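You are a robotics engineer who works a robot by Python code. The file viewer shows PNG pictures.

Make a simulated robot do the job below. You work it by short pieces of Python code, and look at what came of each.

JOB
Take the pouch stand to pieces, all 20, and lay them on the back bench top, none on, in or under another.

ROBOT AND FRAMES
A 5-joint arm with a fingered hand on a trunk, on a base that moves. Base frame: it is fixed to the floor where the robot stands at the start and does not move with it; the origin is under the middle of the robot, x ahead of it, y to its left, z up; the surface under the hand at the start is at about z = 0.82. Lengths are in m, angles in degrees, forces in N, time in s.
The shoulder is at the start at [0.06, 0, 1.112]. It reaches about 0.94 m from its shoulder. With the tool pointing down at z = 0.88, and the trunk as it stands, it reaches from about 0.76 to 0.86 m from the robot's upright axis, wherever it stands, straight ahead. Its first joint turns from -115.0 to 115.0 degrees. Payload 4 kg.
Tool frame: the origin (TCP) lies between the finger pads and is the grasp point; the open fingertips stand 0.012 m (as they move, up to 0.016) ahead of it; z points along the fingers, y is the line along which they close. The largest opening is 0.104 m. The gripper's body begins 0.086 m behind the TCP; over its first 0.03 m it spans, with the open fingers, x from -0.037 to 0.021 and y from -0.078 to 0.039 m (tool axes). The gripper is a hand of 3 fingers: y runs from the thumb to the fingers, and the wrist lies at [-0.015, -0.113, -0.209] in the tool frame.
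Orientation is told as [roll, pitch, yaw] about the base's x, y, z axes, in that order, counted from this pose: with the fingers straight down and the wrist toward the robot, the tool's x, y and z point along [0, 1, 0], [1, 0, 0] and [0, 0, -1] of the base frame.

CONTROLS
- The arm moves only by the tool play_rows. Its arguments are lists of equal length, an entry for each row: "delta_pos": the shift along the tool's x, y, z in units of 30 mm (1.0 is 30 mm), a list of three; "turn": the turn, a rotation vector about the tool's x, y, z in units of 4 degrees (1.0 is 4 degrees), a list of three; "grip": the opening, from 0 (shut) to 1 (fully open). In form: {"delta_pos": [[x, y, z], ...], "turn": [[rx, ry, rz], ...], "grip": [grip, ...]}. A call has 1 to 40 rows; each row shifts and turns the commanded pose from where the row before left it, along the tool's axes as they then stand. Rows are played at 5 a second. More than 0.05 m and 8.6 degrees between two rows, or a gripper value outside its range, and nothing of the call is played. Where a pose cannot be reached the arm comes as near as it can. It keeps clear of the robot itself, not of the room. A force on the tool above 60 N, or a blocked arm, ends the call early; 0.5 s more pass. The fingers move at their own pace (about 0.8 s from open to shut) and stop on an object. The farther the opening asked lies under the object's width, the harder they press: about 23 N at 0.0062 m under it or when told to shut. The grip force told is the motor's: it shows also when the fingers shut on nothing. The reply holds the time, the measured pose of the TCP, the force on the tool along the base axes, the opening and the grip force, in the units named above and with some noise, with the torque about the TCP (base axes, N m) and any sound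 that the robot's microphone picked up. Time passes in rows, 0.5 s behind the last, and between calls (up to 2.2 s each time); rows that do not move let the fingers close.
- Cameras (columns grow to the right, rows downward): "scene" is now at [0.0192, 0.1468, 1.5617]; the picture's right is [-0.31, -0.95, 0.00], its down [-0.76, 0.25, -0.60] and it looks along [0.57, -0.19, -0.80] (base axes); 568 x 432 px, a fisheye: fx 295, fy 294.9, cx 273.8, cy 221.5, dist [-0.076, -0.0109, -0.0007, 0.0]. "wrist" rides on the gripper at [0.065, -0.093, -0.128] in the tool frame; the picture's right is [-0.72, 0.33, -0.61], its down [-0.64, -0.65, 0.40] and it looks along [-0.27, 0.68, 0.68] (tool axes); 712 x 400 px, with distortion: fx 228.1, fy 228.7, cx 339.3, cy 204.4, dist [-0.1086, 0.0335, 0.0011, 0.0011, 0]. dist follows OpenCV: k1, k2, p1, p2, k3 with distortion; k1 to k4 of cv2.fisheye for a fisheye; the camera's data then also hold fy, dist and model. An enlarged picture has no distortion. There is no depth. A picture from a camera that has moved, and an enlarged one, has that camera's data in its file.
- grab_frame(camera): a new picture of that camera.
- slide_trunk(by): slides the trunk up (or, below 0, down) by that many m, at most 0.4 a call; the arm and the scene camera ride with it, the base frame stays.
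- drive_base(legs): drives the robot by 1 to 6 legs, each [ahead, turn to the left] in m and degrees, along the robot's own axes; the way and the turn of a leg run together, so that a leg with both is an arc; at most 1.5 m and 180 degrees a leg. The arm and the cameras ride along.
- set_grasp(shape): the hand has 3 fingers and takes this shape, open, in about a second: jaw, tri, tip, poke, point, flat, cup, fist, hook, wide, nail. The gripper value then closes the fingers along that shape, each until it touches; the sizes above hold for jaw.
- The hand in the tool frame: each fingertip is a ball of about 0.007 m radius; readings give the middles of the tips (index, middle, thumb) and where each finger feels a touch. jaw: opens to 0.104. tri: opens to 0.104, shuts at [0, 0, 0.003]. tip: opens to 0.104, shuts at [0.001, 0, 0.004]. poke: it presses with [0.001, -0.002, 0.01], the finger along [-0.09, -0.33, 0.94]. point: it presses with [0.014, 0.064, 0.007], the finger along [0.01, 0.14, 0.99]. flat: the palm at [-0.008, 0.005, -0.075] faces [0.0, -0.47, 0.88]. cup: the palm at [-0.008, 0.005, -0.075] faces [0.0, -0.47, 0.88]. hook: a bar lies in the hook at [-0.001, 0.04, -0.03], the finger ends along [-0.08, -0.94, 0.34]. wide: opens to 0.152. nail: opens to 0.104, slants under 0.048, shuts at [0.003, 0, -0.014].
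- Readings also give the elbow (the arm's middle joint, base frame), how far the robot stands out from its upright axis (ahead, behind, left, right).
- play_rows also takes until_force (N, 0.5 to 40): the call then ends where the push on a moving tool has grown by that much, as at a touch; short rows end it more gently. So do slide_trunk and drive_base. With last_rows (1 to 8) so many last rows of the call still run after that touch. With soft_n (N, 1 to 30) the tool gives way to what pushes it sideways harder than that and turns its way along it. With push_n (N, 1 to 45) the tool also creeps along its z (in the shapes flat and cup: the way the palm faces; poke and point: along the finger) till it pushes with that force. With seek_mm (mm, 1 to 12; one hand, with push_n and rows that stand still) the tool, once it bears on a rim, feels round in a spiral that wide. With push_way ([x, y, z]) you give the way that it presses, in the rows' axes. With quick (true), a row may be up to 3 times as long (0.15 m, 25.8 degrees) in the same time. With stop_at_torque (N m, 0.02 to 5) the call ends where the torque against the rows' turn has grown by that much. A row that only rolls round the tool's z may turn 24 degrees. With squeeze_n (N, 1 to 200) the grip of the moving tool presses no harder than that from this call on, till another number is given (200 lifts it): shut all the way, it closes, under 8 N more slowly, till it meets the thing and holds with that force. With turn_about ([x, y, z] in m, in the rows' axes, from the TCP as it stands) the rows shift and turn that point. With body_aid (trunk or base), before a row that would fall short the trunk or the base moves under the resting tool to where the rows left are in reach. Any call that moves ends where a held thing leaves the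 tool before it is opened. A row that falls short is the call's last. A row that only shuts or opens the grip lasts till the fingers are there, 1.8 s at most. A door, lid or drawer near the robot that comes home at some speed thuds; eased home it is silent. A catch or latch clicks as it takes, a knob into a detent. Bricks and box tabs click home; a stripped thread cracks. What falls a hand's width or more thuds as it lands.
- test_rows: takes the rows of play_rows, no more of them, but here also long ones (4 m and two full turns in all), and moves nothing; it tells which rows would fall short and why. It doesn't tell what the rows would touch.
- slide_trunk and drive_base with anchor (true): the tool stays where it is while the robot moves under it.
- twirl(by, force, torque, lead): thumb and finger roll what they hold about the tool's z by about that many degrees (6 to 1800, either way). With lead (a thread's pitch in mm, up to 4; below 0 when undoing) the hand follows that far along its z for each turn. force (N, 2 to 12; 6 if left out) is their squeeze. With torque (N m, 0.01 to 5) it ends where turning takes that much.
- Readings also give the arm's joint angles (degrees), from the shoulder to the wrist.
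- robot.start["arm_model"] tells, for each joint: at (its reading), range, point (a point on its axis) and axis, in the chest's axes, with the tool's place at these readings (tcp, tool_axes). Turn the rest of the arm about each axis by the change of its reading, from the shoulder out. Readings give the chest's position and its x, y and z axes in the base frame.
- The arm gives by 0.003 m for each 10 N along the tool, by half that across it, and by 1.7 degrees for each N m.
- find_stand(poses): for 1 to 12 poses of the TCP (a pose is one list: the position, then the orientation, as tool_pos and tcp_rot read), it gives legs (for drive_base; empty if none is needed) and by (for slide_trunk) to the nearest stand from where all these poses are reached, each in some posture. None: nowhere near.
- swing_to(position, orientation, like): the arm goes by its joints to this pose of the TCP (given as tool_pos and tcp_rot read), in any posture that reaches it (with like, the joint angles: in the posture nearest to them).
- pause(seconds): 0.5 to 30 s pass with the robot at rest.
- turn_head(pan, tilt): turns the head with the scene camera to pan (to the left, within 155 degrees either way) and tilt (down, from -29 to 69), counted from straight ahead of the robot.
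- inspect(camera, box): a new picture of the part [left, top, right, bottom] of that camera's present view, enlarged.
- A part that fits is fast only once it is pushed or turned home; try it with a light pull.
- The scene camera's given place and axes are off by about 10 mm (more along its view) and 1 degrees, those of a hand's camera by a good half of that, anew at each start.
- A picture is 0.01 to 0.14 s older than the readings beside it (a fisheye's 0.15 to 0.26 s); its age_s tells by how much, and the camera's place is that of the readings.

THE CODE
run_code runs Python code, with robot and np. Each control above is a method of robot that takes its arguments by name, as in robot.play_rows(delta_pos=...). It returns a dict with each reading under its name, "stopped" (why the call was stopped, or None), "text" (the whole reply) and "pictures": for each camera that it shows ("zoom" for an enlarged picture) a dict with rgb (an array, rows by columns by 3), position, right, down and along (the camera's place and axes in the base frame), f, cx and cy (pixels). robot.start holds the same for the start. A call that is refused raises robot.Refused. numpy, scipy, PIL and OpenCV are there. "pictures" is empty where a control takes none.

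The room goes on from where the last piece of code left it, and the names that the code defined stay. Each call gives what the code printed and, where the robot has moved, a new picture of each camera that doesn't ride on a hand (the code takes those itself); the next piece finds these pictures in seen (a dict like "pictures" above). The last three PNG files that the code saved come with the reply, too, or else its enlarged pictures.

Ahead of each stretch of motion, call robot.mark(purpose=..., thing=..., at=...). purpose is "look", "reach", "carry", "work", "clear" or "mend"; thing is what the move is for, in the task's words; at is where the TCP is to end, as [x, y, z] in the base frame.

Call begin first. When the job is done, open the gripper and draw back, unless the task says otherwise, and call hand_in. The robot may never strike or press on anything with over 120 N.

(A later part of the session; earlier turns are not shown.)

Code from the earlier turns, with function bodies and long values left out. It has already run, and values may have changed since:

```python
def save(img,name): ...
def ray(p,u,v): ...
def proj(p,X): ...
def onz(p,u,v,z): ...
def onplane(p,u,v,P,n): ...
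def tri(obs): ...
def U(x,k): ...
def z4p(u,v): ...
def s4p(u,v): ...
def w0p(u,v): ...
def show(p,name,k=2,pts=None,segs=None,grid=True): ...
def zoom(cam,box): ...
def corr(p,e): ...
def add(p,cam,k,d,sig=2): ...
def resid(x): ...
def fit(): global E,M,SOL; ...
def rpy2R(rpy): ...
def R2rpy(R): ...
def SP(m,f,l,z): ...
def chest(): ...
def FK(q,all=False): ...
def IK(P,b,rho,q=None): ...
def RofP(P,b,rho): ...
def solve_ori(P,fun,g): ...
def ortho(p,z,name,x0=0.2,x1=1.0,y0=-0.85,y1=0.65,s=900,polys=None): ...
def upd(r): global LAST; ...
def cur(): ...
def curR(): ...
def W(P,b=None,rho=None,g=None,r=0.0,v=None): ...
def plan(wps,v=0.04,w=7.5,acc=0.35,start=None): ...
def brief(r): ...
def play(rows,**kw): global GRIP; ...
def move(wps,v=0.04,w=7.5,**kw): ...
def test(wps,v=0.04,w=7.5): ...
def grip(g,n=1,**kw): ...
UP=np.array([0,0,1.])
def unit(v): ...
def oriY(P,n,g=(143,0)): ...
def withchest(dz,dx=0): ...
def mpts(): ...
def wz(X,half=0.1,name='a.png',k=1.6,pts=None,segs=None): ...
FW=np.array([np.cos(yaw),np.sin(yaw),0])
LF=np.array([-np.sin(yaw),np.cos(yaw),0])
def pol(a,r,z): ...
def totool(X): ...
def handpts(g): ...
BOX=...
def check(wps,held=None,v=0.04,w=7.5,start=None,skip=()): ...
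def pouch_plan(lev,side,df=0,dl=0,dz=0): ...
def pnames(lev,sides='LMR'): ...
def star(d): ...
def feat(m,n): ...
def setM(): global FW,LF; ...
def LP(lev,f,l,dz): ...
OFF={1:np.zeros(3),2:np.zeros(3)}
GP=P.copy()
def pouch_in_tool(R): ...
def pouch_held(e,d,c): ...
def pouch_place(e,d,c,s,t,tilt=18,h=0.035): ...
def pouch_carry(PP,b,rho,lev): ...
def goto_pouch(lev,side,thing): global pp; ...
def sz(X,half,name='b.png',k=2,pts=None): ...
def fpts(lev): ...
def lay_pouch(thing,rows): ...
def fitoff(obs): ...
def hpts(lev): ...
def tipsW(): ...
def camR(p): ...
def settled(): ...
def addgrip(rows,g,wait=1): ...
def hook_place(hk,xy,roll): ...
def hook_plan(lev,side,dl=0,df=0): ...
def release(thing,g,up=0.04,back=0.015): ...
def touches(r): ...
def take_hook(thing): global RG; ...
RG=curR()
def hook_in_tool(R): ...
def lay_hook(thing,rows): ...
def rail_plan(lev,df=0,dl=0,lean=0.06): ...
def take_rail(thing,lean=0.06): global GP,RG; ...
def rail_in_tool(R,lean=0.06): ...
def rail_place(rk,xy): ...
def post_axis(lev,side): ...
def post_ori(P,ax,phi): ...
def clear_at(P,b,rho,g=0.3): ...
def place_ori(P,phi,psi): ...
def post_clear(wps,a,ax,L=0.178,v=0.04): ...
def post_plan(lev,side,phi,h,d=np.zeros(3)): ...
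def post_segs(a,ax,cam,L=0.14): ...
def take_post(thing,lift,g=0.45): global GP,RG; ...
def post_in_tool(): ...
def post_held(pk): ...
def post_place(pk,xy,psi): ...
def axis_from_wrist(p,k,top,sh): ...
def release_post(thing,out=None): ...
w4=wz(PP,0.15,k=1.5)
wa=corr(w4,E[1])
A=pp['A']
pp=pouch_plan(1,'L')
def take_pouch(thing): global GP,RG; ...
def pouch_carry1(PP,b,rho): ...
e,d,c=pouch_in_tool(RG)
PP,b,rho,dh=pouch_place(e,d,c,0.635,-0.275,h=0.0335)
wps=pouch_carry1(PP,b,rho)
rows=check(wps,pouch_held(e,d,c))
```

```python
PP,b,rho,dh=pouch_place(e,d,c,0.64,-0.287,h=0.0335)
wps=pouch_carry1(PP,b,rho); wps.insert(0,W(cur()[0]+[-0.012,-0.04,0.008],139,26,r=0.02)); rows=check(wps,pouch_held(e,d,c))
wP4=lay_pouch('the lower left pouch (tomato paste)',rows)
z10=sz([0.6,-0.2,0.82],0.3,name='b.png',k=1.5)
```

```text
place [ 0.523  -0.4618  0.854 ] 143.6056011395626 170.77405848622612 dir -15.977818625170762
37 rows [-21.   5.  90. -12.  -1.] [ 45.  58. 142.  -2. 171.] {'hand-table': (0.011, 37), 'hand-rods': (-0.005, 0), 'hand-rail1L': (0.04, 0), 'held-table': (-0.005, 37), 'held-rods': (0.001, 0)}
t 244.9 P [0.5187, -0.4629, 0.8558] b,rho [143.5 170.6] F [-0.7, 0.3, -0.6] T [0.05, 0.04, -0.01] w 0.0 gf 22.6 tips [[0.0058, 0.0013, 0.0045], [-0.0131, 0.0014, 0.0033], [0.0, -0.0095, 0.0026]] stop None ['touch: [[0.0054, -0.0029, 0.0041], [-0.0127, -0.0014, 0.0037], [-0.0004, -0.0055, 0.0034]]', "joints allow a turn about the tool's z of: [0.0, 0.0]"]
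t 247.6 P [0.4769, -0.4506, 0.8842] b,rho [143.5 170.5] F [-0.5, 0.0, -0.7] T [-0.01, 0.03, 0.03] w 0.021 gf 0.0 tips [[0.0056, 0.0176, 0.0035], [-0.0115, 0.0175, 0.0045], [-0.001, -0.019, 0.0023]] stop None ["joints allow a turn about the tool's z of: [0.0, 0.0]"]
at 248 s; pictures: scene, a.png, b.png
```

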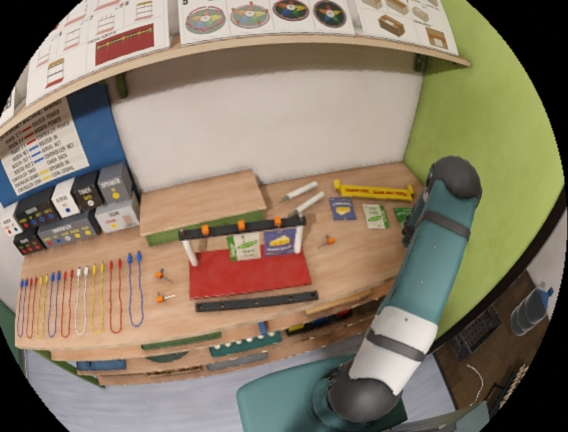

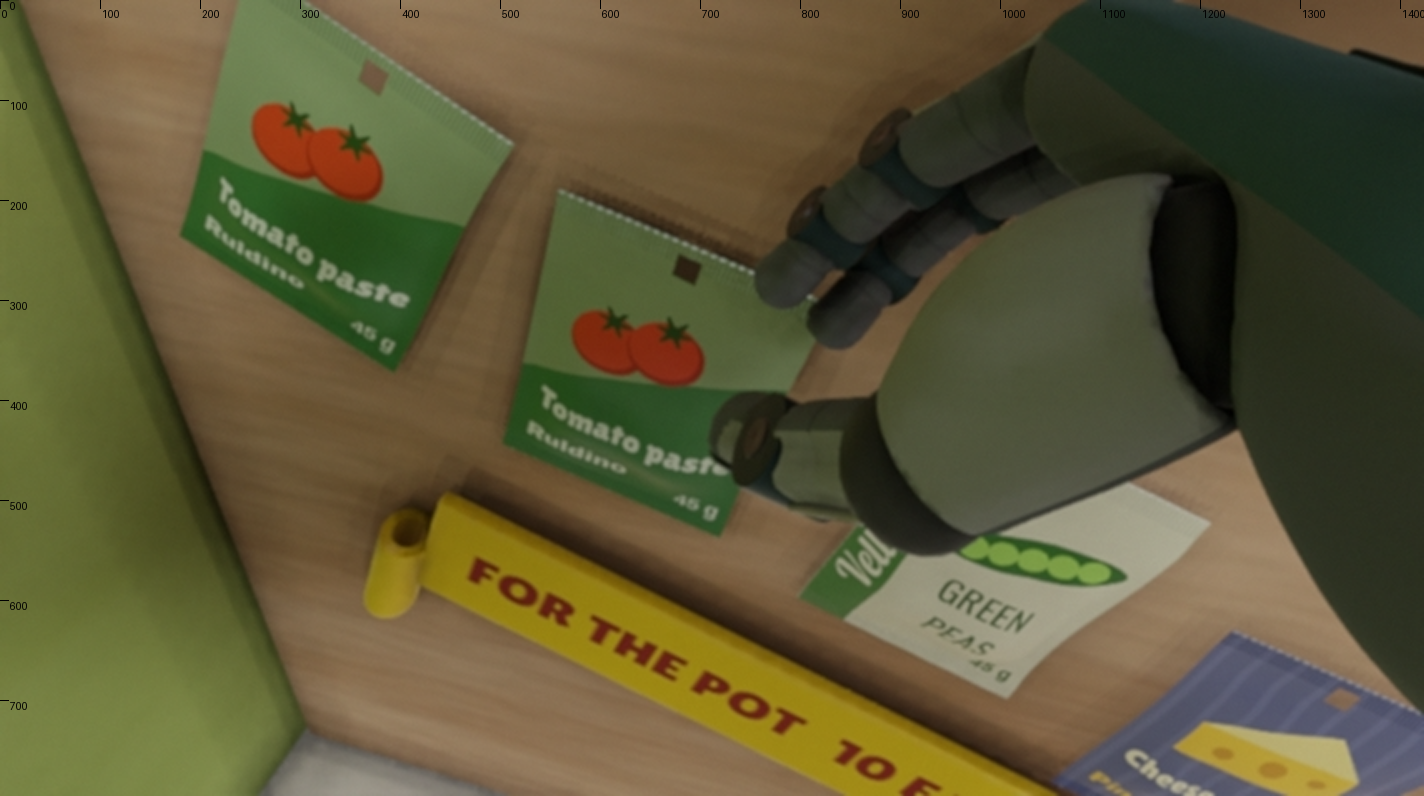

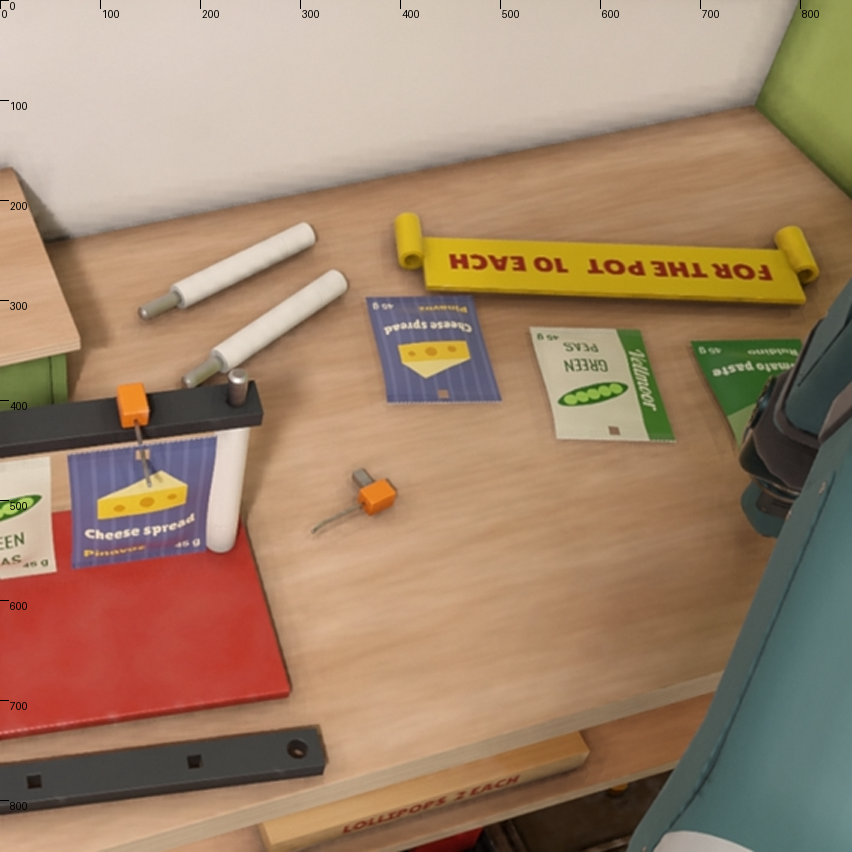

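```python
def goto_pouch1(side,thing):
    global pp
    pp=pouch_plan(1,side); A=pp['A']; P,b,rho=cur(); az=np.degrees(np.arctan2(P[1],P[0])); zt=A[0][2]
    robot.mark(purpose='reach',thing=thing,at=list(pp['C'][0]))
    return [W(pol(min(az+3,-28),0.49,0.99),145,110,0.2,r=0.07),W([0.44,-0.12,zt+0.045],143,12,r=0.06),W(A[0]+[-0.002,-0.015,0.022],A[1],A[2],r=0.02),W(*A)]
wps=goto_pouch1('M','the lower middle pouch (green peas)'); rows=check(wps); play(rows)
w2=wz(LP(1,-0.03,0,0),0.06,k=1.5,pts=np.vstack([fpts(1),tipsW()]))
```

```text
32 rows [ -8.   2. 101. -11.  13.] [ 43.  50. 136.  10. 170.] {'hand-table': (0.035, 0), 'hand-rods': (0.019, 32), 'hand-rail1': (0.029, 32), 'hand-pinR': (0.045, 28), 'hand-rail1L': (0.015, 32)}
t 254.4 P [0.4767, 0.0915, 1.0338] b,rho [142.2  13.9] F [-0.4, 0.3, -0.4] T [0.02, 0.0, 0.0] w 0.0209 gf 0.1 tips [[0.0056, 0.0176, 0.0035], [-0.0115, 0.0175, 0.0045], [0.0, -0.0186, 0.0022]] stop None ["joints allow a turn about the tool's z of: [0.0, 0.0]"]
at 254 s; pictures: scene, a.png
```

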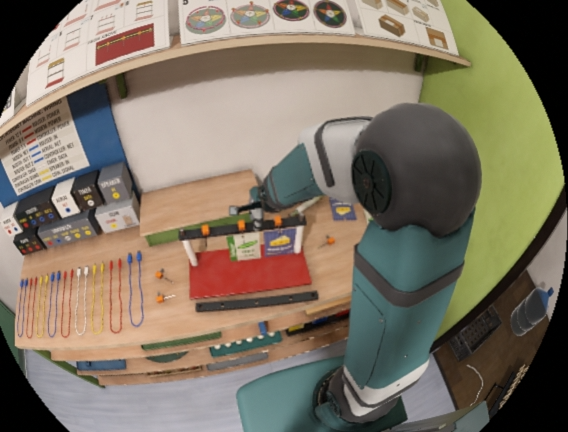

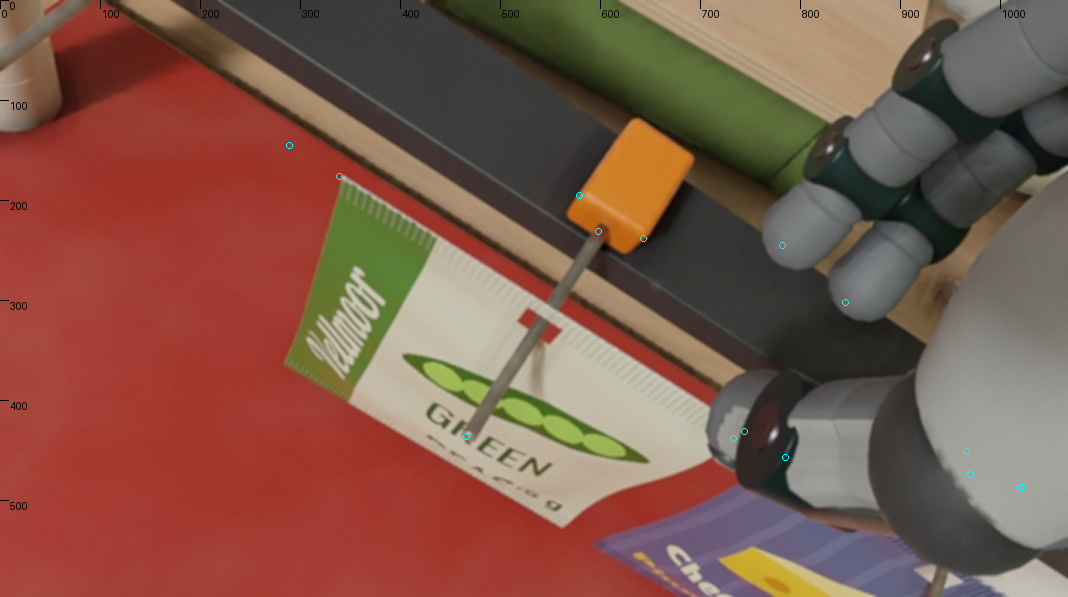

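```python
take_pouch('the lower middle pouch')
w3=wz(cur()[0]-0.02*UP+0.03*LF,0.085,k=1.3)
e,d,c=pouch_in_tool(RG); PP,b,rho,dh=pouch_place(e,d,c,0.49,-0.20,h=0.0335)
def pouch_carry2(PP,b,rho):
    P0_,b0,r0=cur(); az=np.degrees(np.arctan2(PP[1],PP[0])); rr=np.hypot(PP[0],PP[1])
    Pm=np.array([0.408,min(P0_[1]-0.03,-0.03),P0_[2]+0.015]); via=np.array([0.395,-0.16,P0_[2]+0.025])
    return [W(Pm,*oriY(Pm,FW),r=0.05),W(via,143,10,r=0.05),W(pol(min(az,-32),max(rr-0.02,0.49),0.97),b,rho-35,r=0.05),W(PP+[0,0,0.025],b,rho,r=0.015),W(PP,b,rho,v=0.012)]
wps=pouch_carry2(PP,b,rho); rows=check(wps,pouch_held(e,d,c)); print(IK(PP-0.045*dh+0.03*UP,b,rho))
```

```text
t 257.2 P [0.4622, 0.0986, 0.9883] b,rho [142.   15.1] F [0.1, 0.5, -0.1] T [0.03, -0.04, -0.02] w 0.0001 gf 23.4 tips [[0.005, 0.0034, 0.0039], [-0.0113, 0.0059, 0.0033], [-0.0009, -0.0076, 0.0022]] stop None ['mean force: [0.0, -0.09, 0.47]', 'touch: [[0.0051, -0.001, 0.0042], [-0.0124, 0.0015, 0.0037], [0.0, -0.0028, 0.0027]]', "joints allow a turn about the tool's z of: [0.0, 0.0]"]
t 259.1 P [0.4242, 0.1001, 0.9927] b,rho [142.1  16.3] F [0.5, -0.4, -0.2] T [-0.01, 0.0, 0.0] w 0.0 gf 23.0 tips [[0.0049, 0.0025, 0.0037], [-0.0125, 0.0069, 0.0029], [-0.0012, -0.0072, 0.0019]] stop None ['touch: [[0.0056, -0.0013, 0.0024], [-0.0125, 0.0011, 0.0031], [0.0001, -0.0014, 0.0034]]', "joints allow a turn about the tool's z of: [0.0, 0.0]"]
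place [ 0.4129 -0.3315  0.854 ] 144.1666538000499 171.5 dir -22.782225388899978
34 rows [-10.   5. 125. -27.  -1.] [ 40.  46. 141.  -2. 172.] {'hand-table': (0.012, 34), 'hand-rods': (0.0, 0), 'hand-rail1': (0.043, 0), 'hand-rail1L': (0.045, 0), 'held-table': (-0.005, 34), 'held-rods': (0.007, 0)}
(array([ 39.124 ,  38.0871, 135.0257, -28.9462, 171.5   ]), np.True_)
at 259 s; pictures: scene, a.png
```

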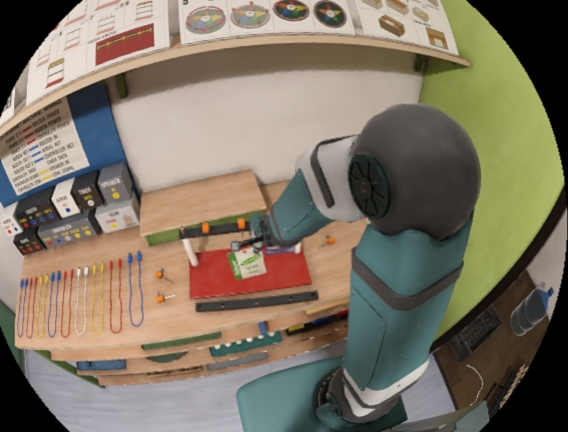

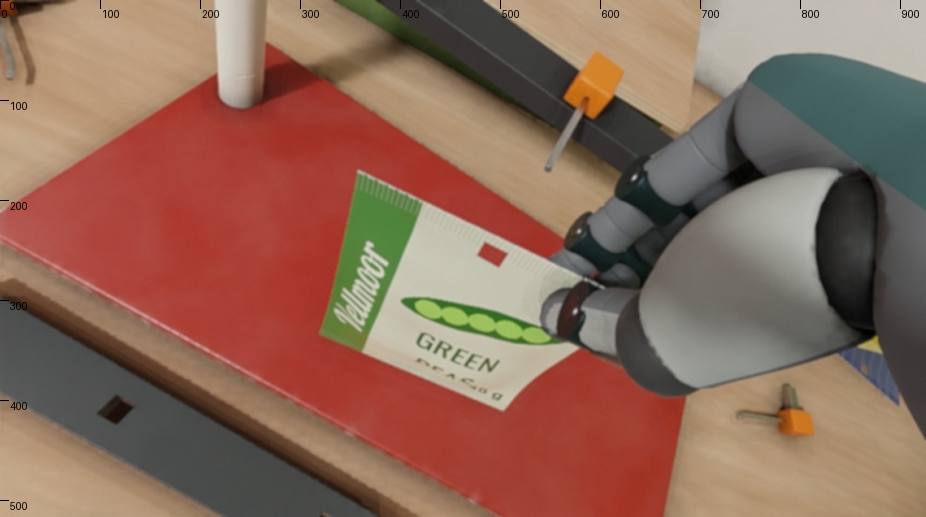

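```python
wP5=lay_pouch('the lower middle pouch (green peas)',rows)
```

```text
t 266.6 P [0.4128, -0.3307, 0.8544] b,rho [144.3 171.4] F [-0.3, -1.0, 2.6] T [0.12, 0.14, 0.0] w 0.0 gf 23.3 tips [[0.0049, 0.0025, 0.0037], [-0.0116, 0.0052, 0.0035], [-0.0028, -0.0076, 0.003]] stop None ['touch: [[0.0044, -0.0015, 0.0028], [-0.0121, 0.0011, 0.0032], [-0.0012, -0.003, 0.002]]', "joints allow a turn about the tool's z of: [0.0, 0.0]"]
t 269.0 P [0.3727, -0.3125, 0.8844] b,rho [144.1 171.5] F [0.5, -0.1, -0.1] T [0.0, 0.0, -0.01] w 0.0205 gf 0.0 tips [[0.006, 0.0166, 0.0043], [-0.0104, 0.0197, 0.004], [-0.0001, -0.0172, 0.0026]] stop None ["joints allow a turn about the tool's z of: [0.0, 0.0]"]
at 269 s; pictures: scene, a.png
```

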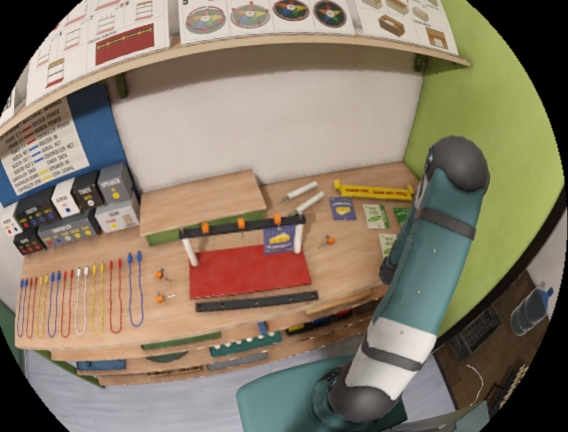

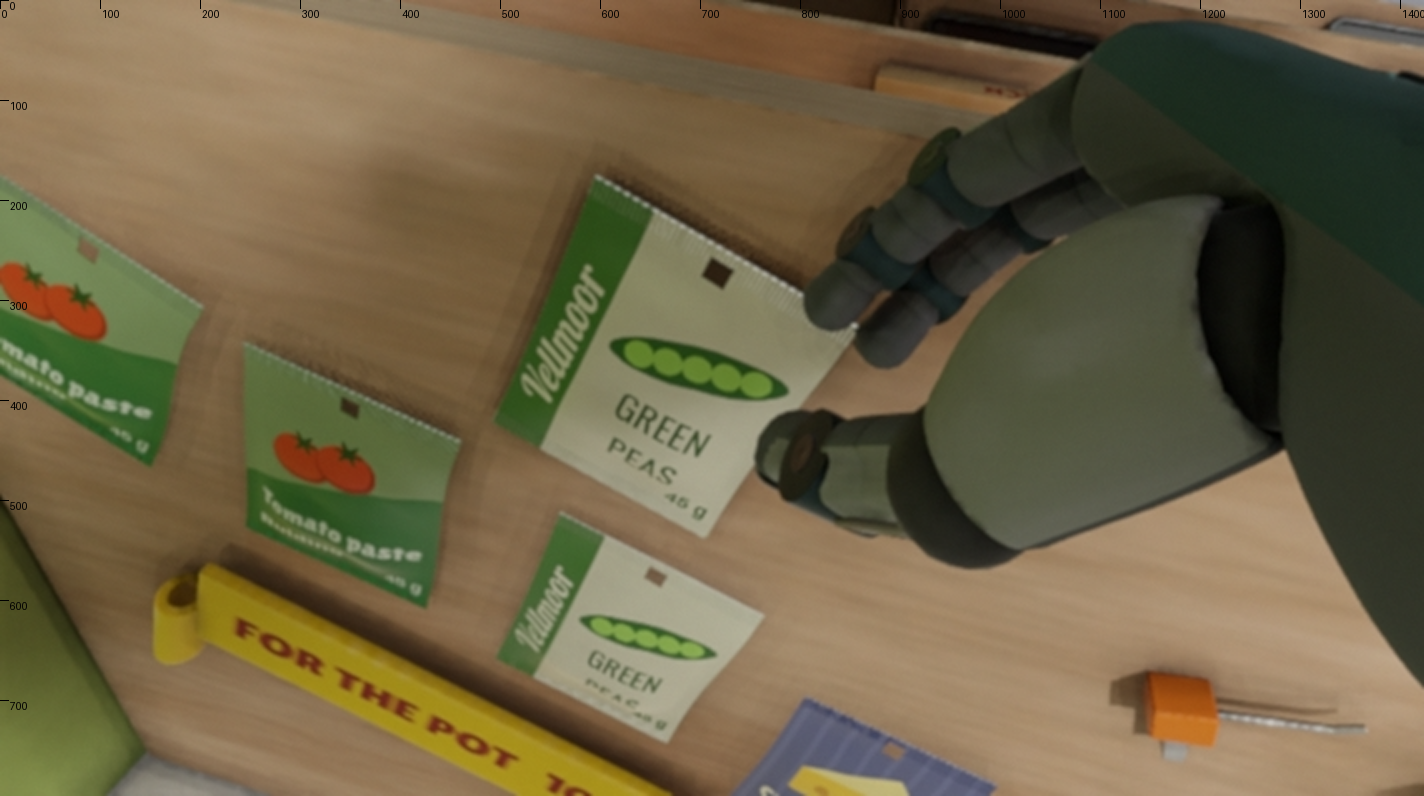

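```python
wps=goto_pouch1('R','the lower right pouch (cheese spread)'); rows=check(wps); play(rows)
w2=wz(LP(1,-0.03,-0.1,0),0.06,k=1.5,pts=np.vstack([fpts(1),tipsW()]))
```

```text
30 rows [  2.   3. 129. -29.   1.] [ 40.  38. 137.   9. 172.] {'hand-table': (0.035, 0), 'hand-rods': (0.021, 30), 'hand-postR1': (0.048, 30), 'hand-rail1': (0.031, 30), 'hand-pinR': (0.019, 30), 'hand-rail1L': (0.018, 30)}
t 275.5 P [0.4681, -0.0022, 1.0318] b,rho [143.    0.9] F [-0.6, 0.0, -0.4] T [-0.04, 0.0, 0.01] w 0.0205 gf 0.0 tips [[0.006, 0.0166, 0.0043], [-0.0115, 0.0181, 0.0043], [-0.0001, -0.0172, 0.0026]] stop None ["joints allow a turn about the tool's z of: [0.0, 0.0]"]
at 275 s; pictures: scene, a.png
```

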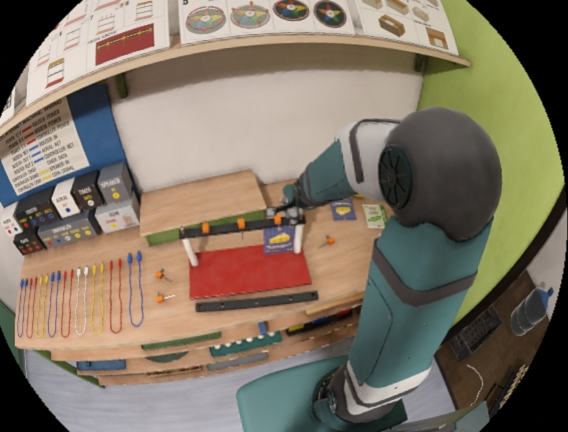

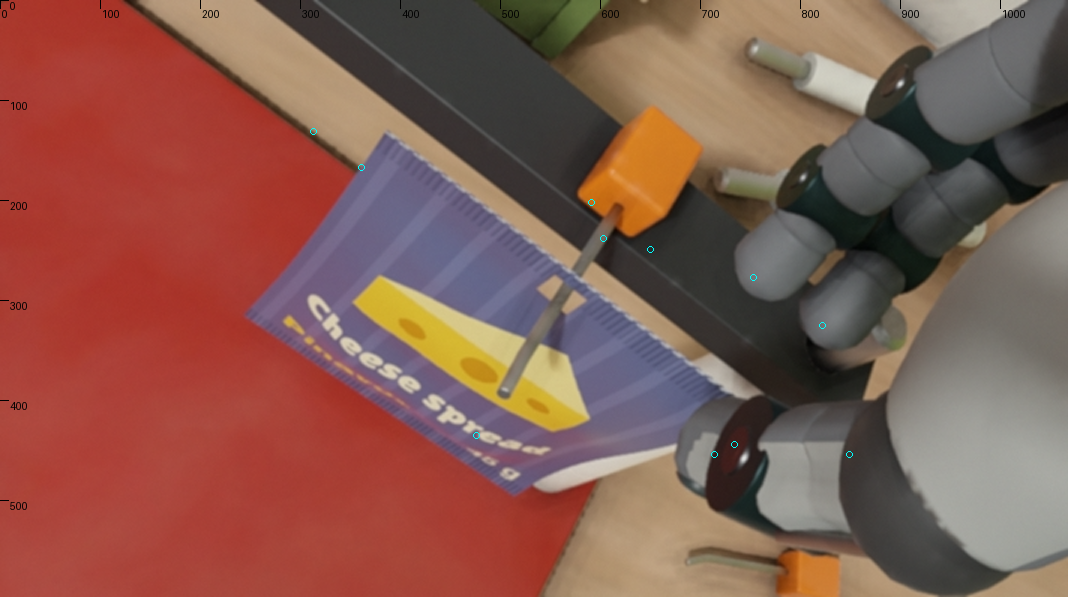

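```python
z15=sz(LP(1,0,0,-0.03),0.2,pts=np.vstack([fpts(1),hpts(1)]))
```

```text
at 275 s; pictures: b.png
```

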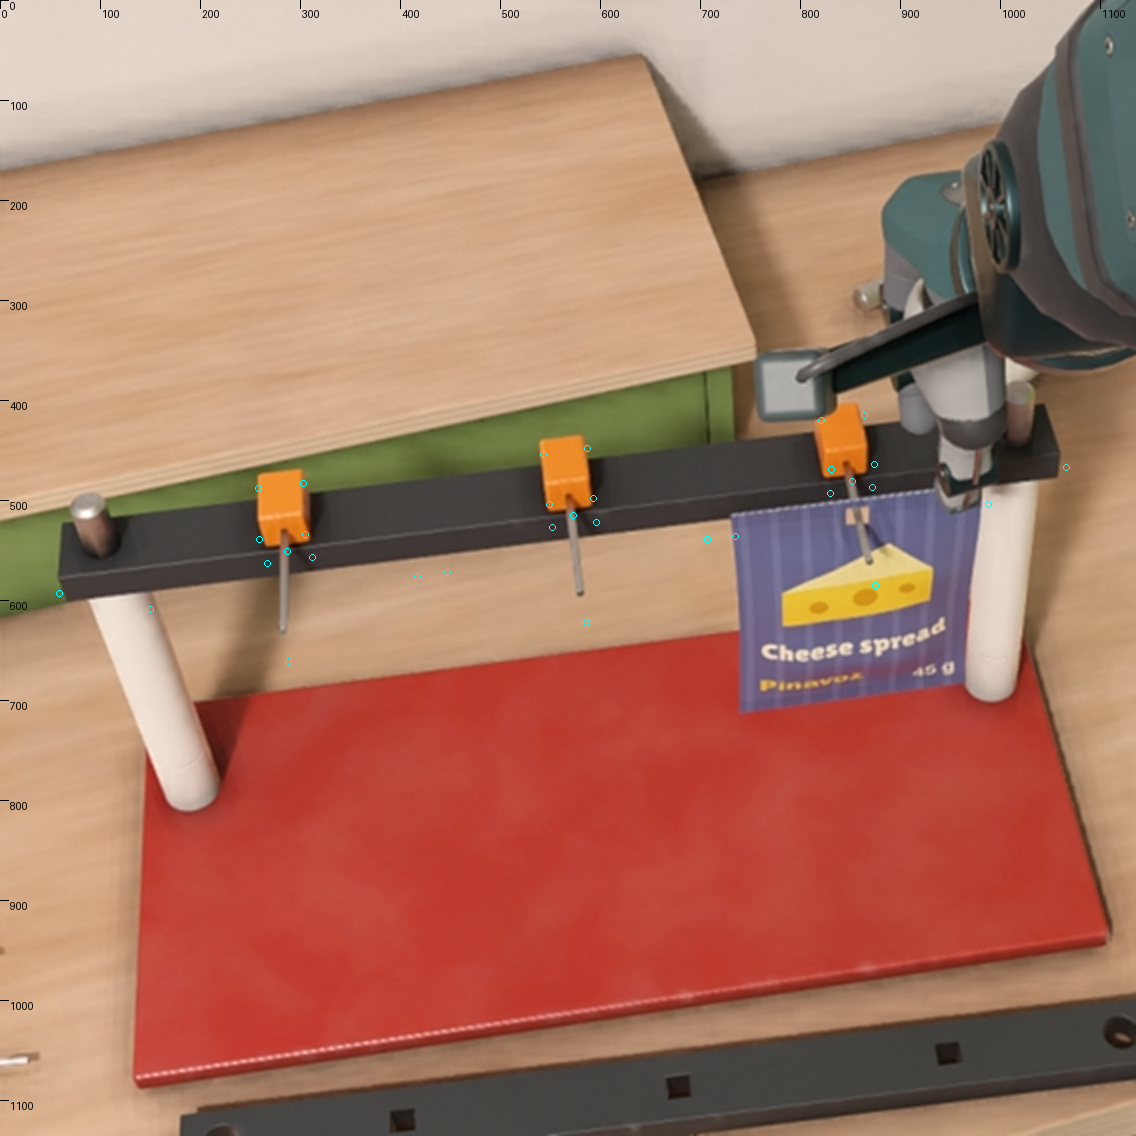

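```python
w2c=corr(w2,E[1]); k=2/1.5
offP=fitoff([(w2c,'po.1.R.TL',387*k,131*k),(w2c,'tip.1.R',504*k,393*k),(z15,'po.1.R.TL',731+5,514+6),(z15,'tip.1.R',869+5,561+6)])
offR=fitoff([(w2c,'root.1.R',617*k,209*k),(z15,'root.1.R',848+5,466+6),(z15,'ra.1.R.t',1060+5,453+6),(z15,'ra.1.L.t',58+5,577+6)])
print(fitoff([(w2c,'po.1.R.TL',387*k,131*k),(w2c,'tip.1.R',504*k,393*k),(w2c,'root.1.R',617*k,209*k)]))
```

```text
off [ 0.009  -0.0012 -0.0009] res mm [ 1.   1.2 -0.2  0.4 -1.  -0.6 -0.8  0. ]
off [ 0.0072 -0.0014 -0.0025] res mm [-0.4  2.2 -1.  -0.5 -0.8 -0.6  0.5 -0.6]
off [ 0.0086 -0.0002  0.0003] res mm [ 0.3  0.4 -0.7  0.   0.5 -0.4]
[ 0.0086 -0.0002  0.0003]
at 275 s; pictures: none, as the robot has not moved
```

```python
OFF[1]=np.array([0.0083,-0.0005,0.001]); pp=pouch_plan(1,'R')
take_pouch('the lower right pouch')
w3=wz(cur()[0]-0.02*UP+0.03*LF,0.085,k=1.3)
e,d,c=pouch_in_tool(RG); PP,b,rho,dh=pouch_place(e,d,c,0.49,-0.08,h=0.038,tilt=19.5)
P0_=cur()[0]
wps=[W([0.405,-0.15,P0_[2]+0.025],143,8,r=0.06),W(pol(-31,0.48,0.97),b,rho-35,r=0.05),W(PP+[0,0,0.025],b,rho,r=0.015),W(PP,b,rho,v=0.012)]
rows=check(wps,pouch_held(e,d,c)); print(IK(PP-0.045*dh+0.03*UP,b,rho))
```

```text
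t 278.6 P [0.4664, -0.0011, 0.991] b,rho [142.9   0.9] F [0.2, -0.6, -0.6] T [0.0, -0.01, 0.01] w 0.0007 gf 23.4 tips [[0.0015, 0.0053, 0.0027], [-0.0121, 0.0051, 0.0031], [-0.0018, -0.0062, 0.0021]] stop None ['mean force: [0.18, 0.3, 0.16]', 'touch: [[0.0019, 0.0013, 0.0024], [-0.011, 0.0001, 0.0032], [-0.0017, -0.0013, 0.0025]]', "joints allow a turn about the tool's z of: [0.0, 0.0]"]
t 280.2 P [0.4288, 0.0007, 0.9926] b,rho [143.   1.] F [-0.1, -0.3, -0.6] T [-0.02, 0.02, -0.02] w 0.0008 gf 23.1 tips [[0.0096, 0.0039, 0.003], [-0.0116, 0.0058, 0.0033], [-0.0001, -0.0052, 0.0018]] stop None ['touch: [[0.0087, 0.0005, 0.0031], [-0.0124, 0.0023, 0.0029], [0.0009, -0.0027, 0.0017]]', "joints allow a turn about the tool's z of: [0.0, 0.0]"]
place [ 0.451  -0.217   0.8585] 146.32068479858503 171.5 dir -18.61569311084239
29 rows [  2.   7. 130. -27.   1.] [ 32.  43. 139.  -2. 172.] {'hand-table': (0.018, 29), 'hand-rods': (-0.003, 0), 'hand-postR1': (0.049, 0), 'hand-rail1': (0.038, 0), 'hand-pinR': (0.04, 1), 'hand-rail1L': (0.041, 0), 'held-table': (-0.003, 29), 'held-rods': (-0.002, 3), 'held-postR1': (0.031, 7), 'held-rail1': (0.034, 5), 'held-pinR': (0.042, 5)}
(array([ 25.2301,  34.8889, 139.9176, -28.4858, 171.5   ]), np.True_)
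at 280 s; pictures: scene, a.png
```

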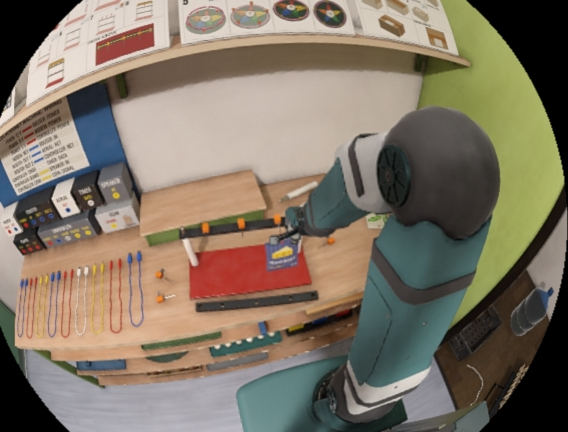

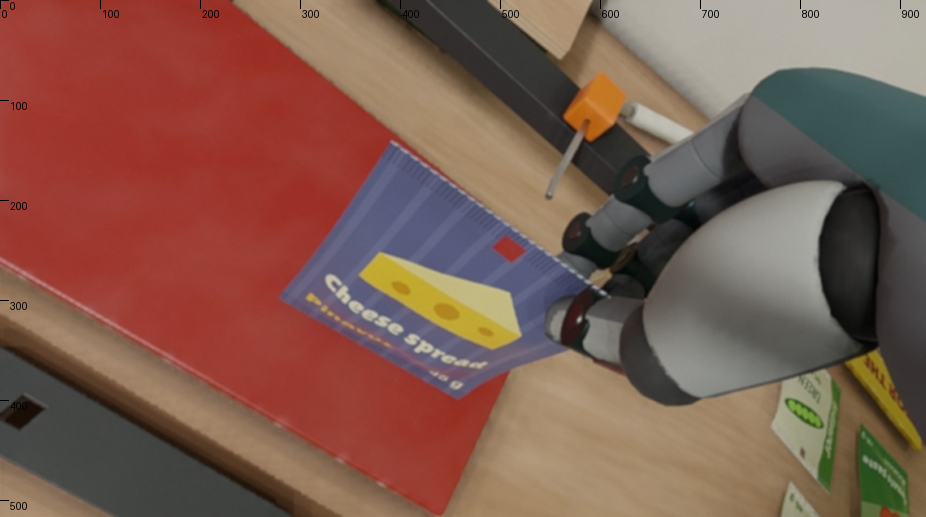

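```python
BOX['rods']=([0.452,0.015,0.98],[0.51,0.235,1.0])
wps=[W([0.415,-0.05,P0_[2]+0.01],143,-3,r=0.03),W([0.40,-0.16,P0_[2]+0.025],143,12,r=0.05),W(pol(-31,0.48,0.97),b,rho-35,r=0.05),W(PP+[0,0,0.025],b,rho,r=0.015),W(PP,b,rho,v=0.012)]
rows=check(wps,pouch_held(e,d,c))
wP6=lay_pouch('the lower right pouch (cheese spread)',rows)
z15=sz(LP(1,0,0,-0.03),0.2,pts=np.vstack([fpts(1),hpts(1)]))
```

```text
30 rows [  2.   6. 130. -27.  -2.] [ 32.  43. 140.  -2. 172.] {'hand-table': (0.018, 30), 'hand-rods': (0.004, 0), 'hand-postR1': (0.049, 0), 'hand-rail1': (0.038, 0), 'hand-pinR': (0.04, 0), 'hand-rail1L': (0.041, 0), 'held-table': (-0.003, 30), 'held-rods': (0.02, 0), 'held-postR1': (0.04, 7), 'held-rail1': (0.042, 6)}
t 286.7 P [0.4493, -0.2173, 0.8603] b,rho [146.4 171.4] F [-0.7, -0.1, 0.4] T [-0.02, -0.06, 0.06] w 0.0019 gf 23.0 tips [[0.0034, 0.0064, 0.0026], [-0.0107, 0.0046, 0.0016], [0.001, -0.0063, 0.0019]] stop None ['touch: [[0.0031, 0.0018, 0.003], [-0.0077, 0.0005, 0.0021], [-0.0005, -0.0014, 0.0021]]', "joints allow a turn about the tool's z of: [0.0, 0.0]"]
t 289.1 P [0.4049, -0.2047, 0.8886] b,rho [146.6 171.1] F [0.4, 0.3, -0.6] T [-0.02, -0.01, 0.02] w 0.0199 gf 0.1 tips [[0.0057, 0.0164, 0.0038], [-0.0109, 0.0182, 0.0044], [0.0002, -0.0175, 0.0021]] stop None ["joints allow a turn about the tool's z of: [0.0, 0.0]"]
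at 289 s; pictures: scene, a.png, b.png
```

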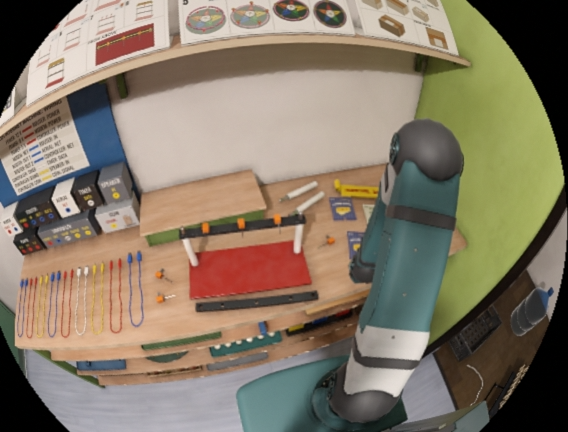

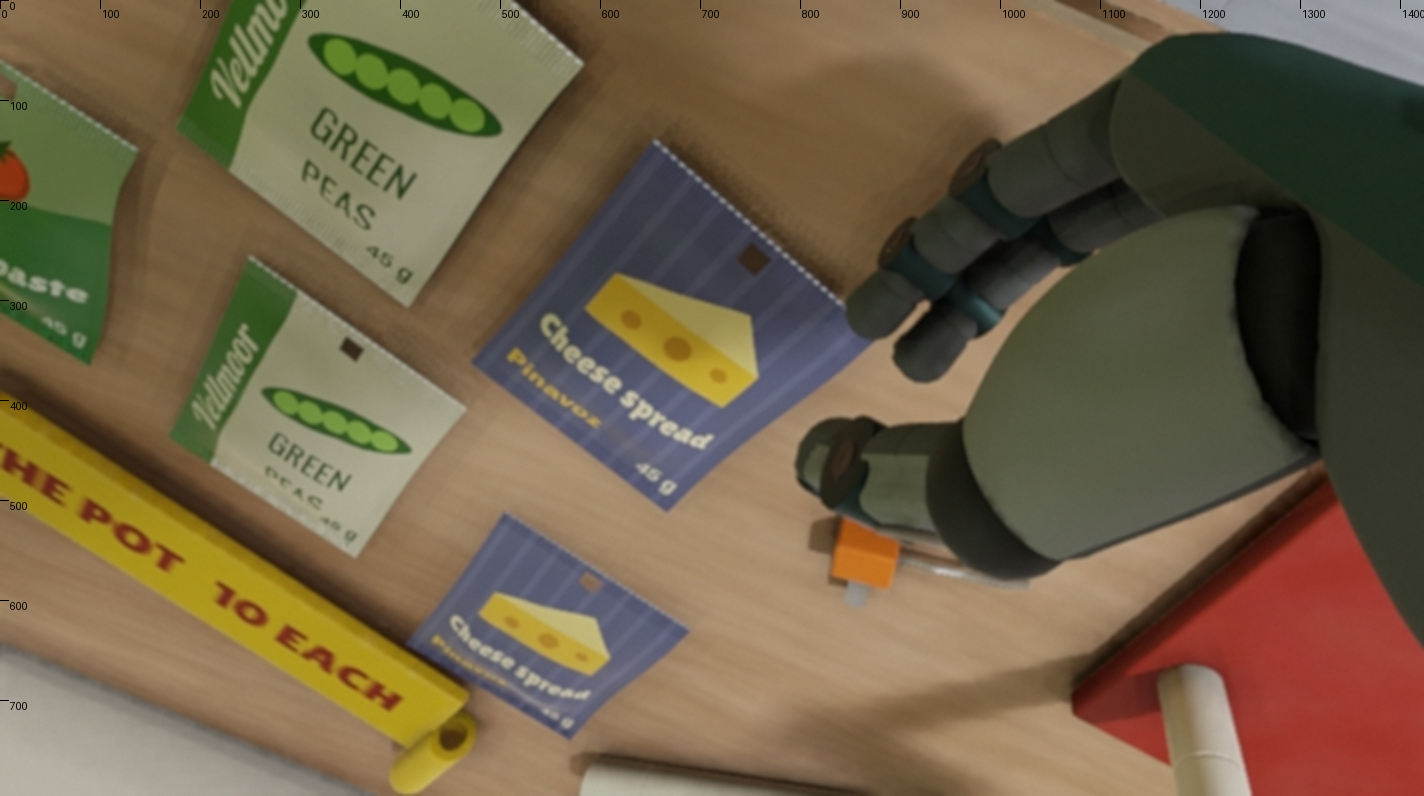

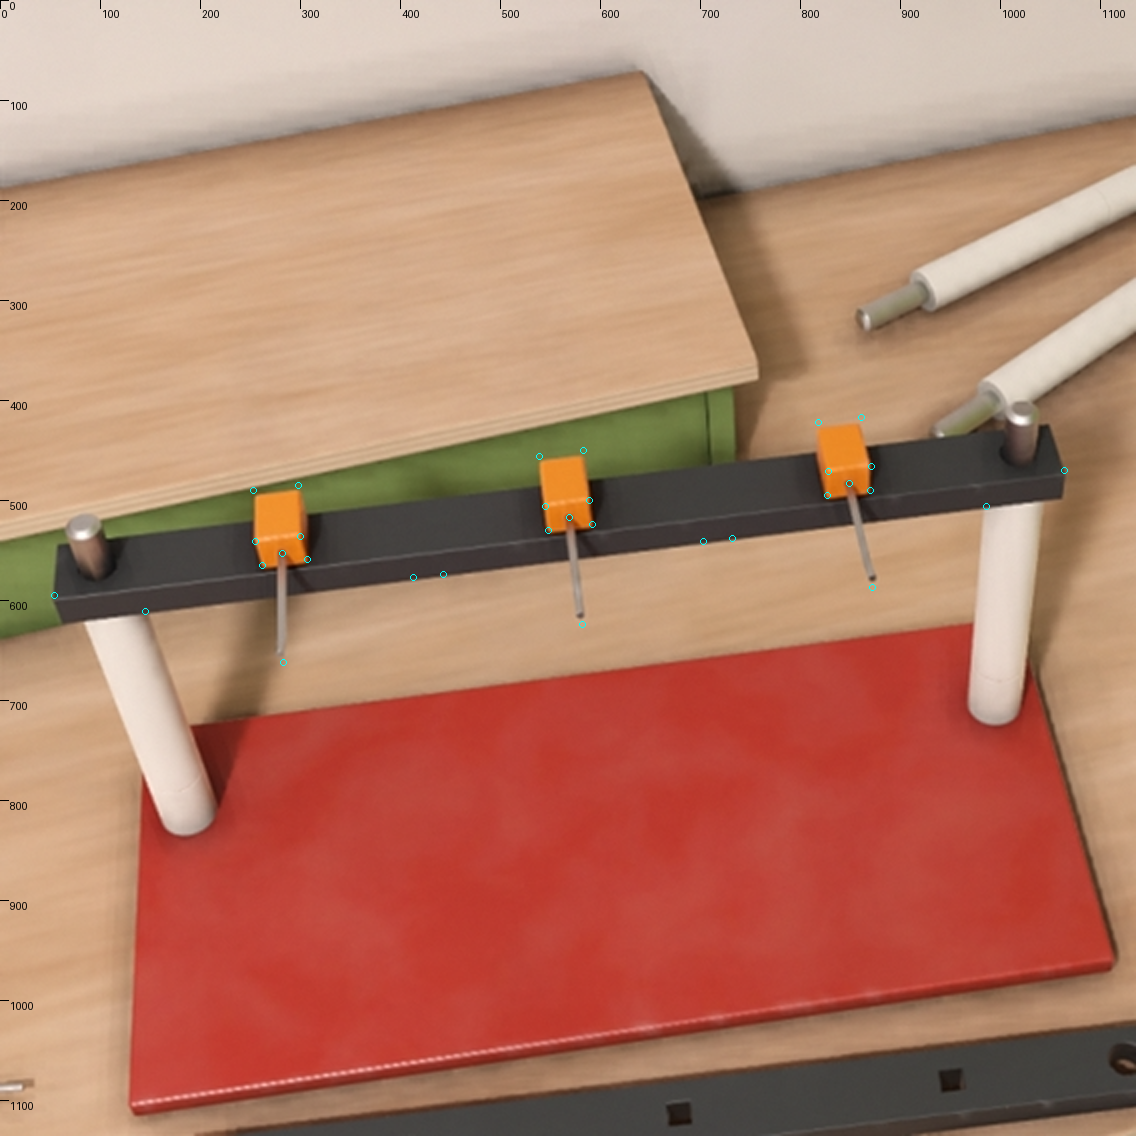

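```python
OFF[1]=np.array([0.0065,0.0005,0.0])
hp=hook_plan(1,'R',dl=-0.001); A=hp['A']
robot.mark(purpose='reach',thing='the lower right hook',at=list(hp['G'][0]))
wps=[W(pol(-29,0.48,0.99),147,110,0.3,r=0.07),W([0.46,-0.11,A[0][2]+0.045],148,14,0.6,r=0.06),W(A[0]+[-0.002,-0.015,0.022],A[1],A[2],0.9,r=0.02),W(*A,g=1.0)]
rows=check(wps); play(rows)
brief(upd(robot.set_grasp(shape='tip'))); GRIP=1.0
w4=wz(LP(1,-0.01,-0.1,0.02),0.06,k=1.5,pts=np.vstack([hpts(1),tipsW()]))
z11=sz(LP(1,0,-0.1,0.02),0.08,k=1.5,pts=np.vstack([hpts(1),tipsW()]))
```

```text
29 rows [ -1.   7. 115. -28.   4.] [ 31.  35. 140.  20. 171.] {'hand-table': (0.04, 0), 'hand-rods': (0.031, 29), 'hand-rail1': (0.049, 29), 'hand-pinR': (0.041, 26), 'hand-rail1L': (0.03, 29)}
t 295.3 P [0.5126, 0.0251, 1.036] b,rho [149.5   4.6] F [-0.6, -0.2, -0.5] T [-0.02, -0.06, -0.01] w 0.1031 gf 0.1 tips [[0.006, 0.0593, 0.0035], [-0.0113, 0.0588, 0.0034], [0.0002, -0.0605, 0.0013]] stop None ["joints allow a turn about the tool's z of: [0.0, 0.0]"]
t 296.2 P [0.5128, 0.0254, 1.0358] b,rho [149.5   4.5] F [0.1, 0.7, -0.8] T [0.04, 0.02, 0.01] w 0.1034 gf 0.0 tips [[0.0005, 0.0583, 0.0025], [-0.0096, -0.0038, -0.0424], [0.0, -0.0587, 0.0021]] stop None []
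at 296 s; pictures: scene, a.png, b.png
```

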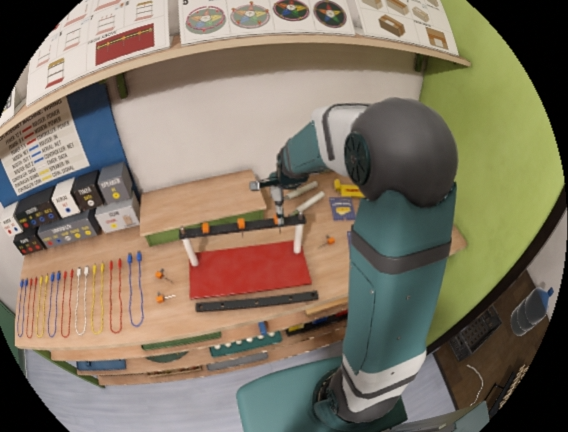

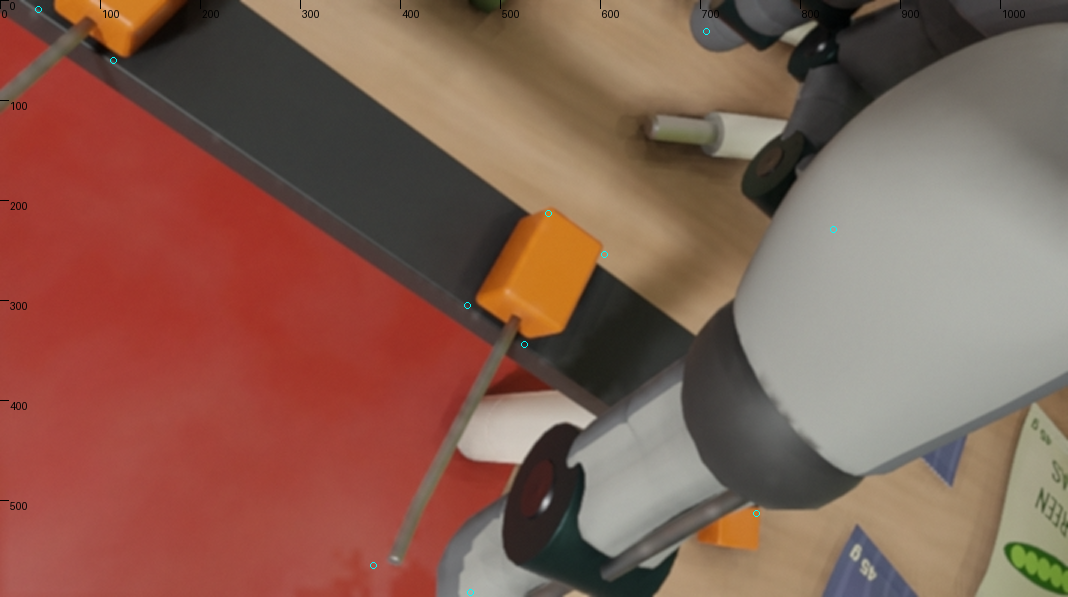

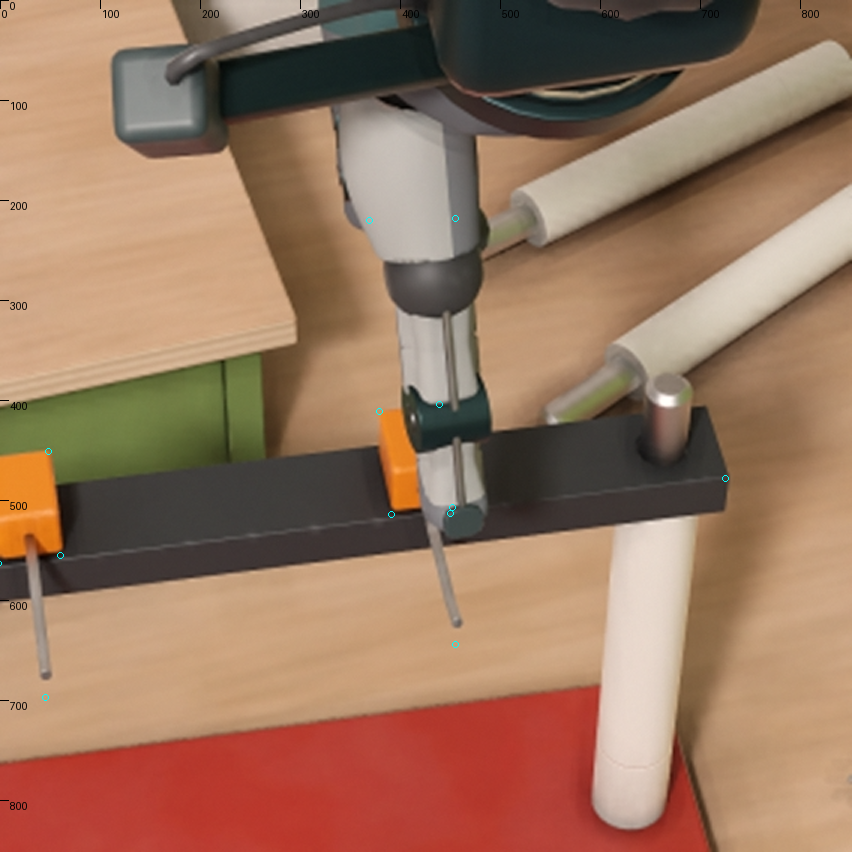

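```python
G=hp['G']
move([W(G[0]+0.012*UP,*G[1:],g=0.33),W(G[0]+0.004*UP)],v=0.012)
r=move([W(G[0]-0.005*UP,*G[1:])],v=0.002,until_force=1.2); print(G[0])
P=cur()[0]
r=play(addgrip(plan([W(P+0.0012*UP)],v=0.01)[0],0.0,0),squeeze_n=5); t=touches(r)
def lift_hook(thing):
    global RG
    P=cur()[0]; RG=curR()
    robot.mark(purpose='work',thing=thing+': pull it out of the rail',at=list(P+0.03*UP))
    return move([W(P+0.004*UP,v=0.002),W(P+0.03*UP)],v=0.006,until_force=4)
w4=wz(cur()[0]-0.01*UP,0.05,k=1.3)
```

```text
t 297.9 P [0.5114, 0.0245, 1.0068] b,rho [149.5   4.5] F [0.0, 0.7, 0.1] T [-0.03, -0.02, 0.02] w 0.0365 gf 9.8 tips [[0.001, 0.0235, 0.0037], [-0.0095, -0.0038, -0.0473], [-0.0002, -0.0271, 0.0027]] stop None ["joints allow a turn about the tool's z of: [0.0, 0.0]"]
t 299.5 P [0.5115, 0.0257, 1.0027] b,rho [150.    4.6] F [-0.2, 0.1, 0.9] T [-0.02, 0.02, -0.02] w 0.036 gf 0.0 tips [[-0.0008, 0.0242, 0.0044], [-0.0095, -0.0038, -0.0473], [-0.0001, -0.0246, 0.0029]] stop stopped in row 5: the force on the tool changed by as much as was asked; the commanded pose now lies on the row's line, as far along as the tool got ['touch: [-, -, [-0.0015, -0.0279, 0.012]]', "joints allow a turn about the tool's z of: [0.0, 0.0]", "stopped in row 5: the force on the tool changed by as much as was asked; the commanded pose now lies on the row's line, as far along as the tool got"]
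[0.5119 0.0245 1.0034]
t 300.9 P [0.5116, 0.0257, 1.0046] b,rho [150.    4.6] F [-1.1, 0.0, 0.8] T [0.0, 0.01, 0.02] w 0.0194 gf 5.0 tips [[0.001, 0.0153, 0.0037], [-0.0086, -0.0039, -0.0491], [0.0002, -0.0175, 0.0031]] stop None ['touch: [[0.0009, 0.0118, 0.0037], -, [0.0001, -0.0141, 0.0079]]', "joints allow a turn about the tool's z of: [0.0, 0.0]"]
at 301 s; pictures: scene, a.png
```

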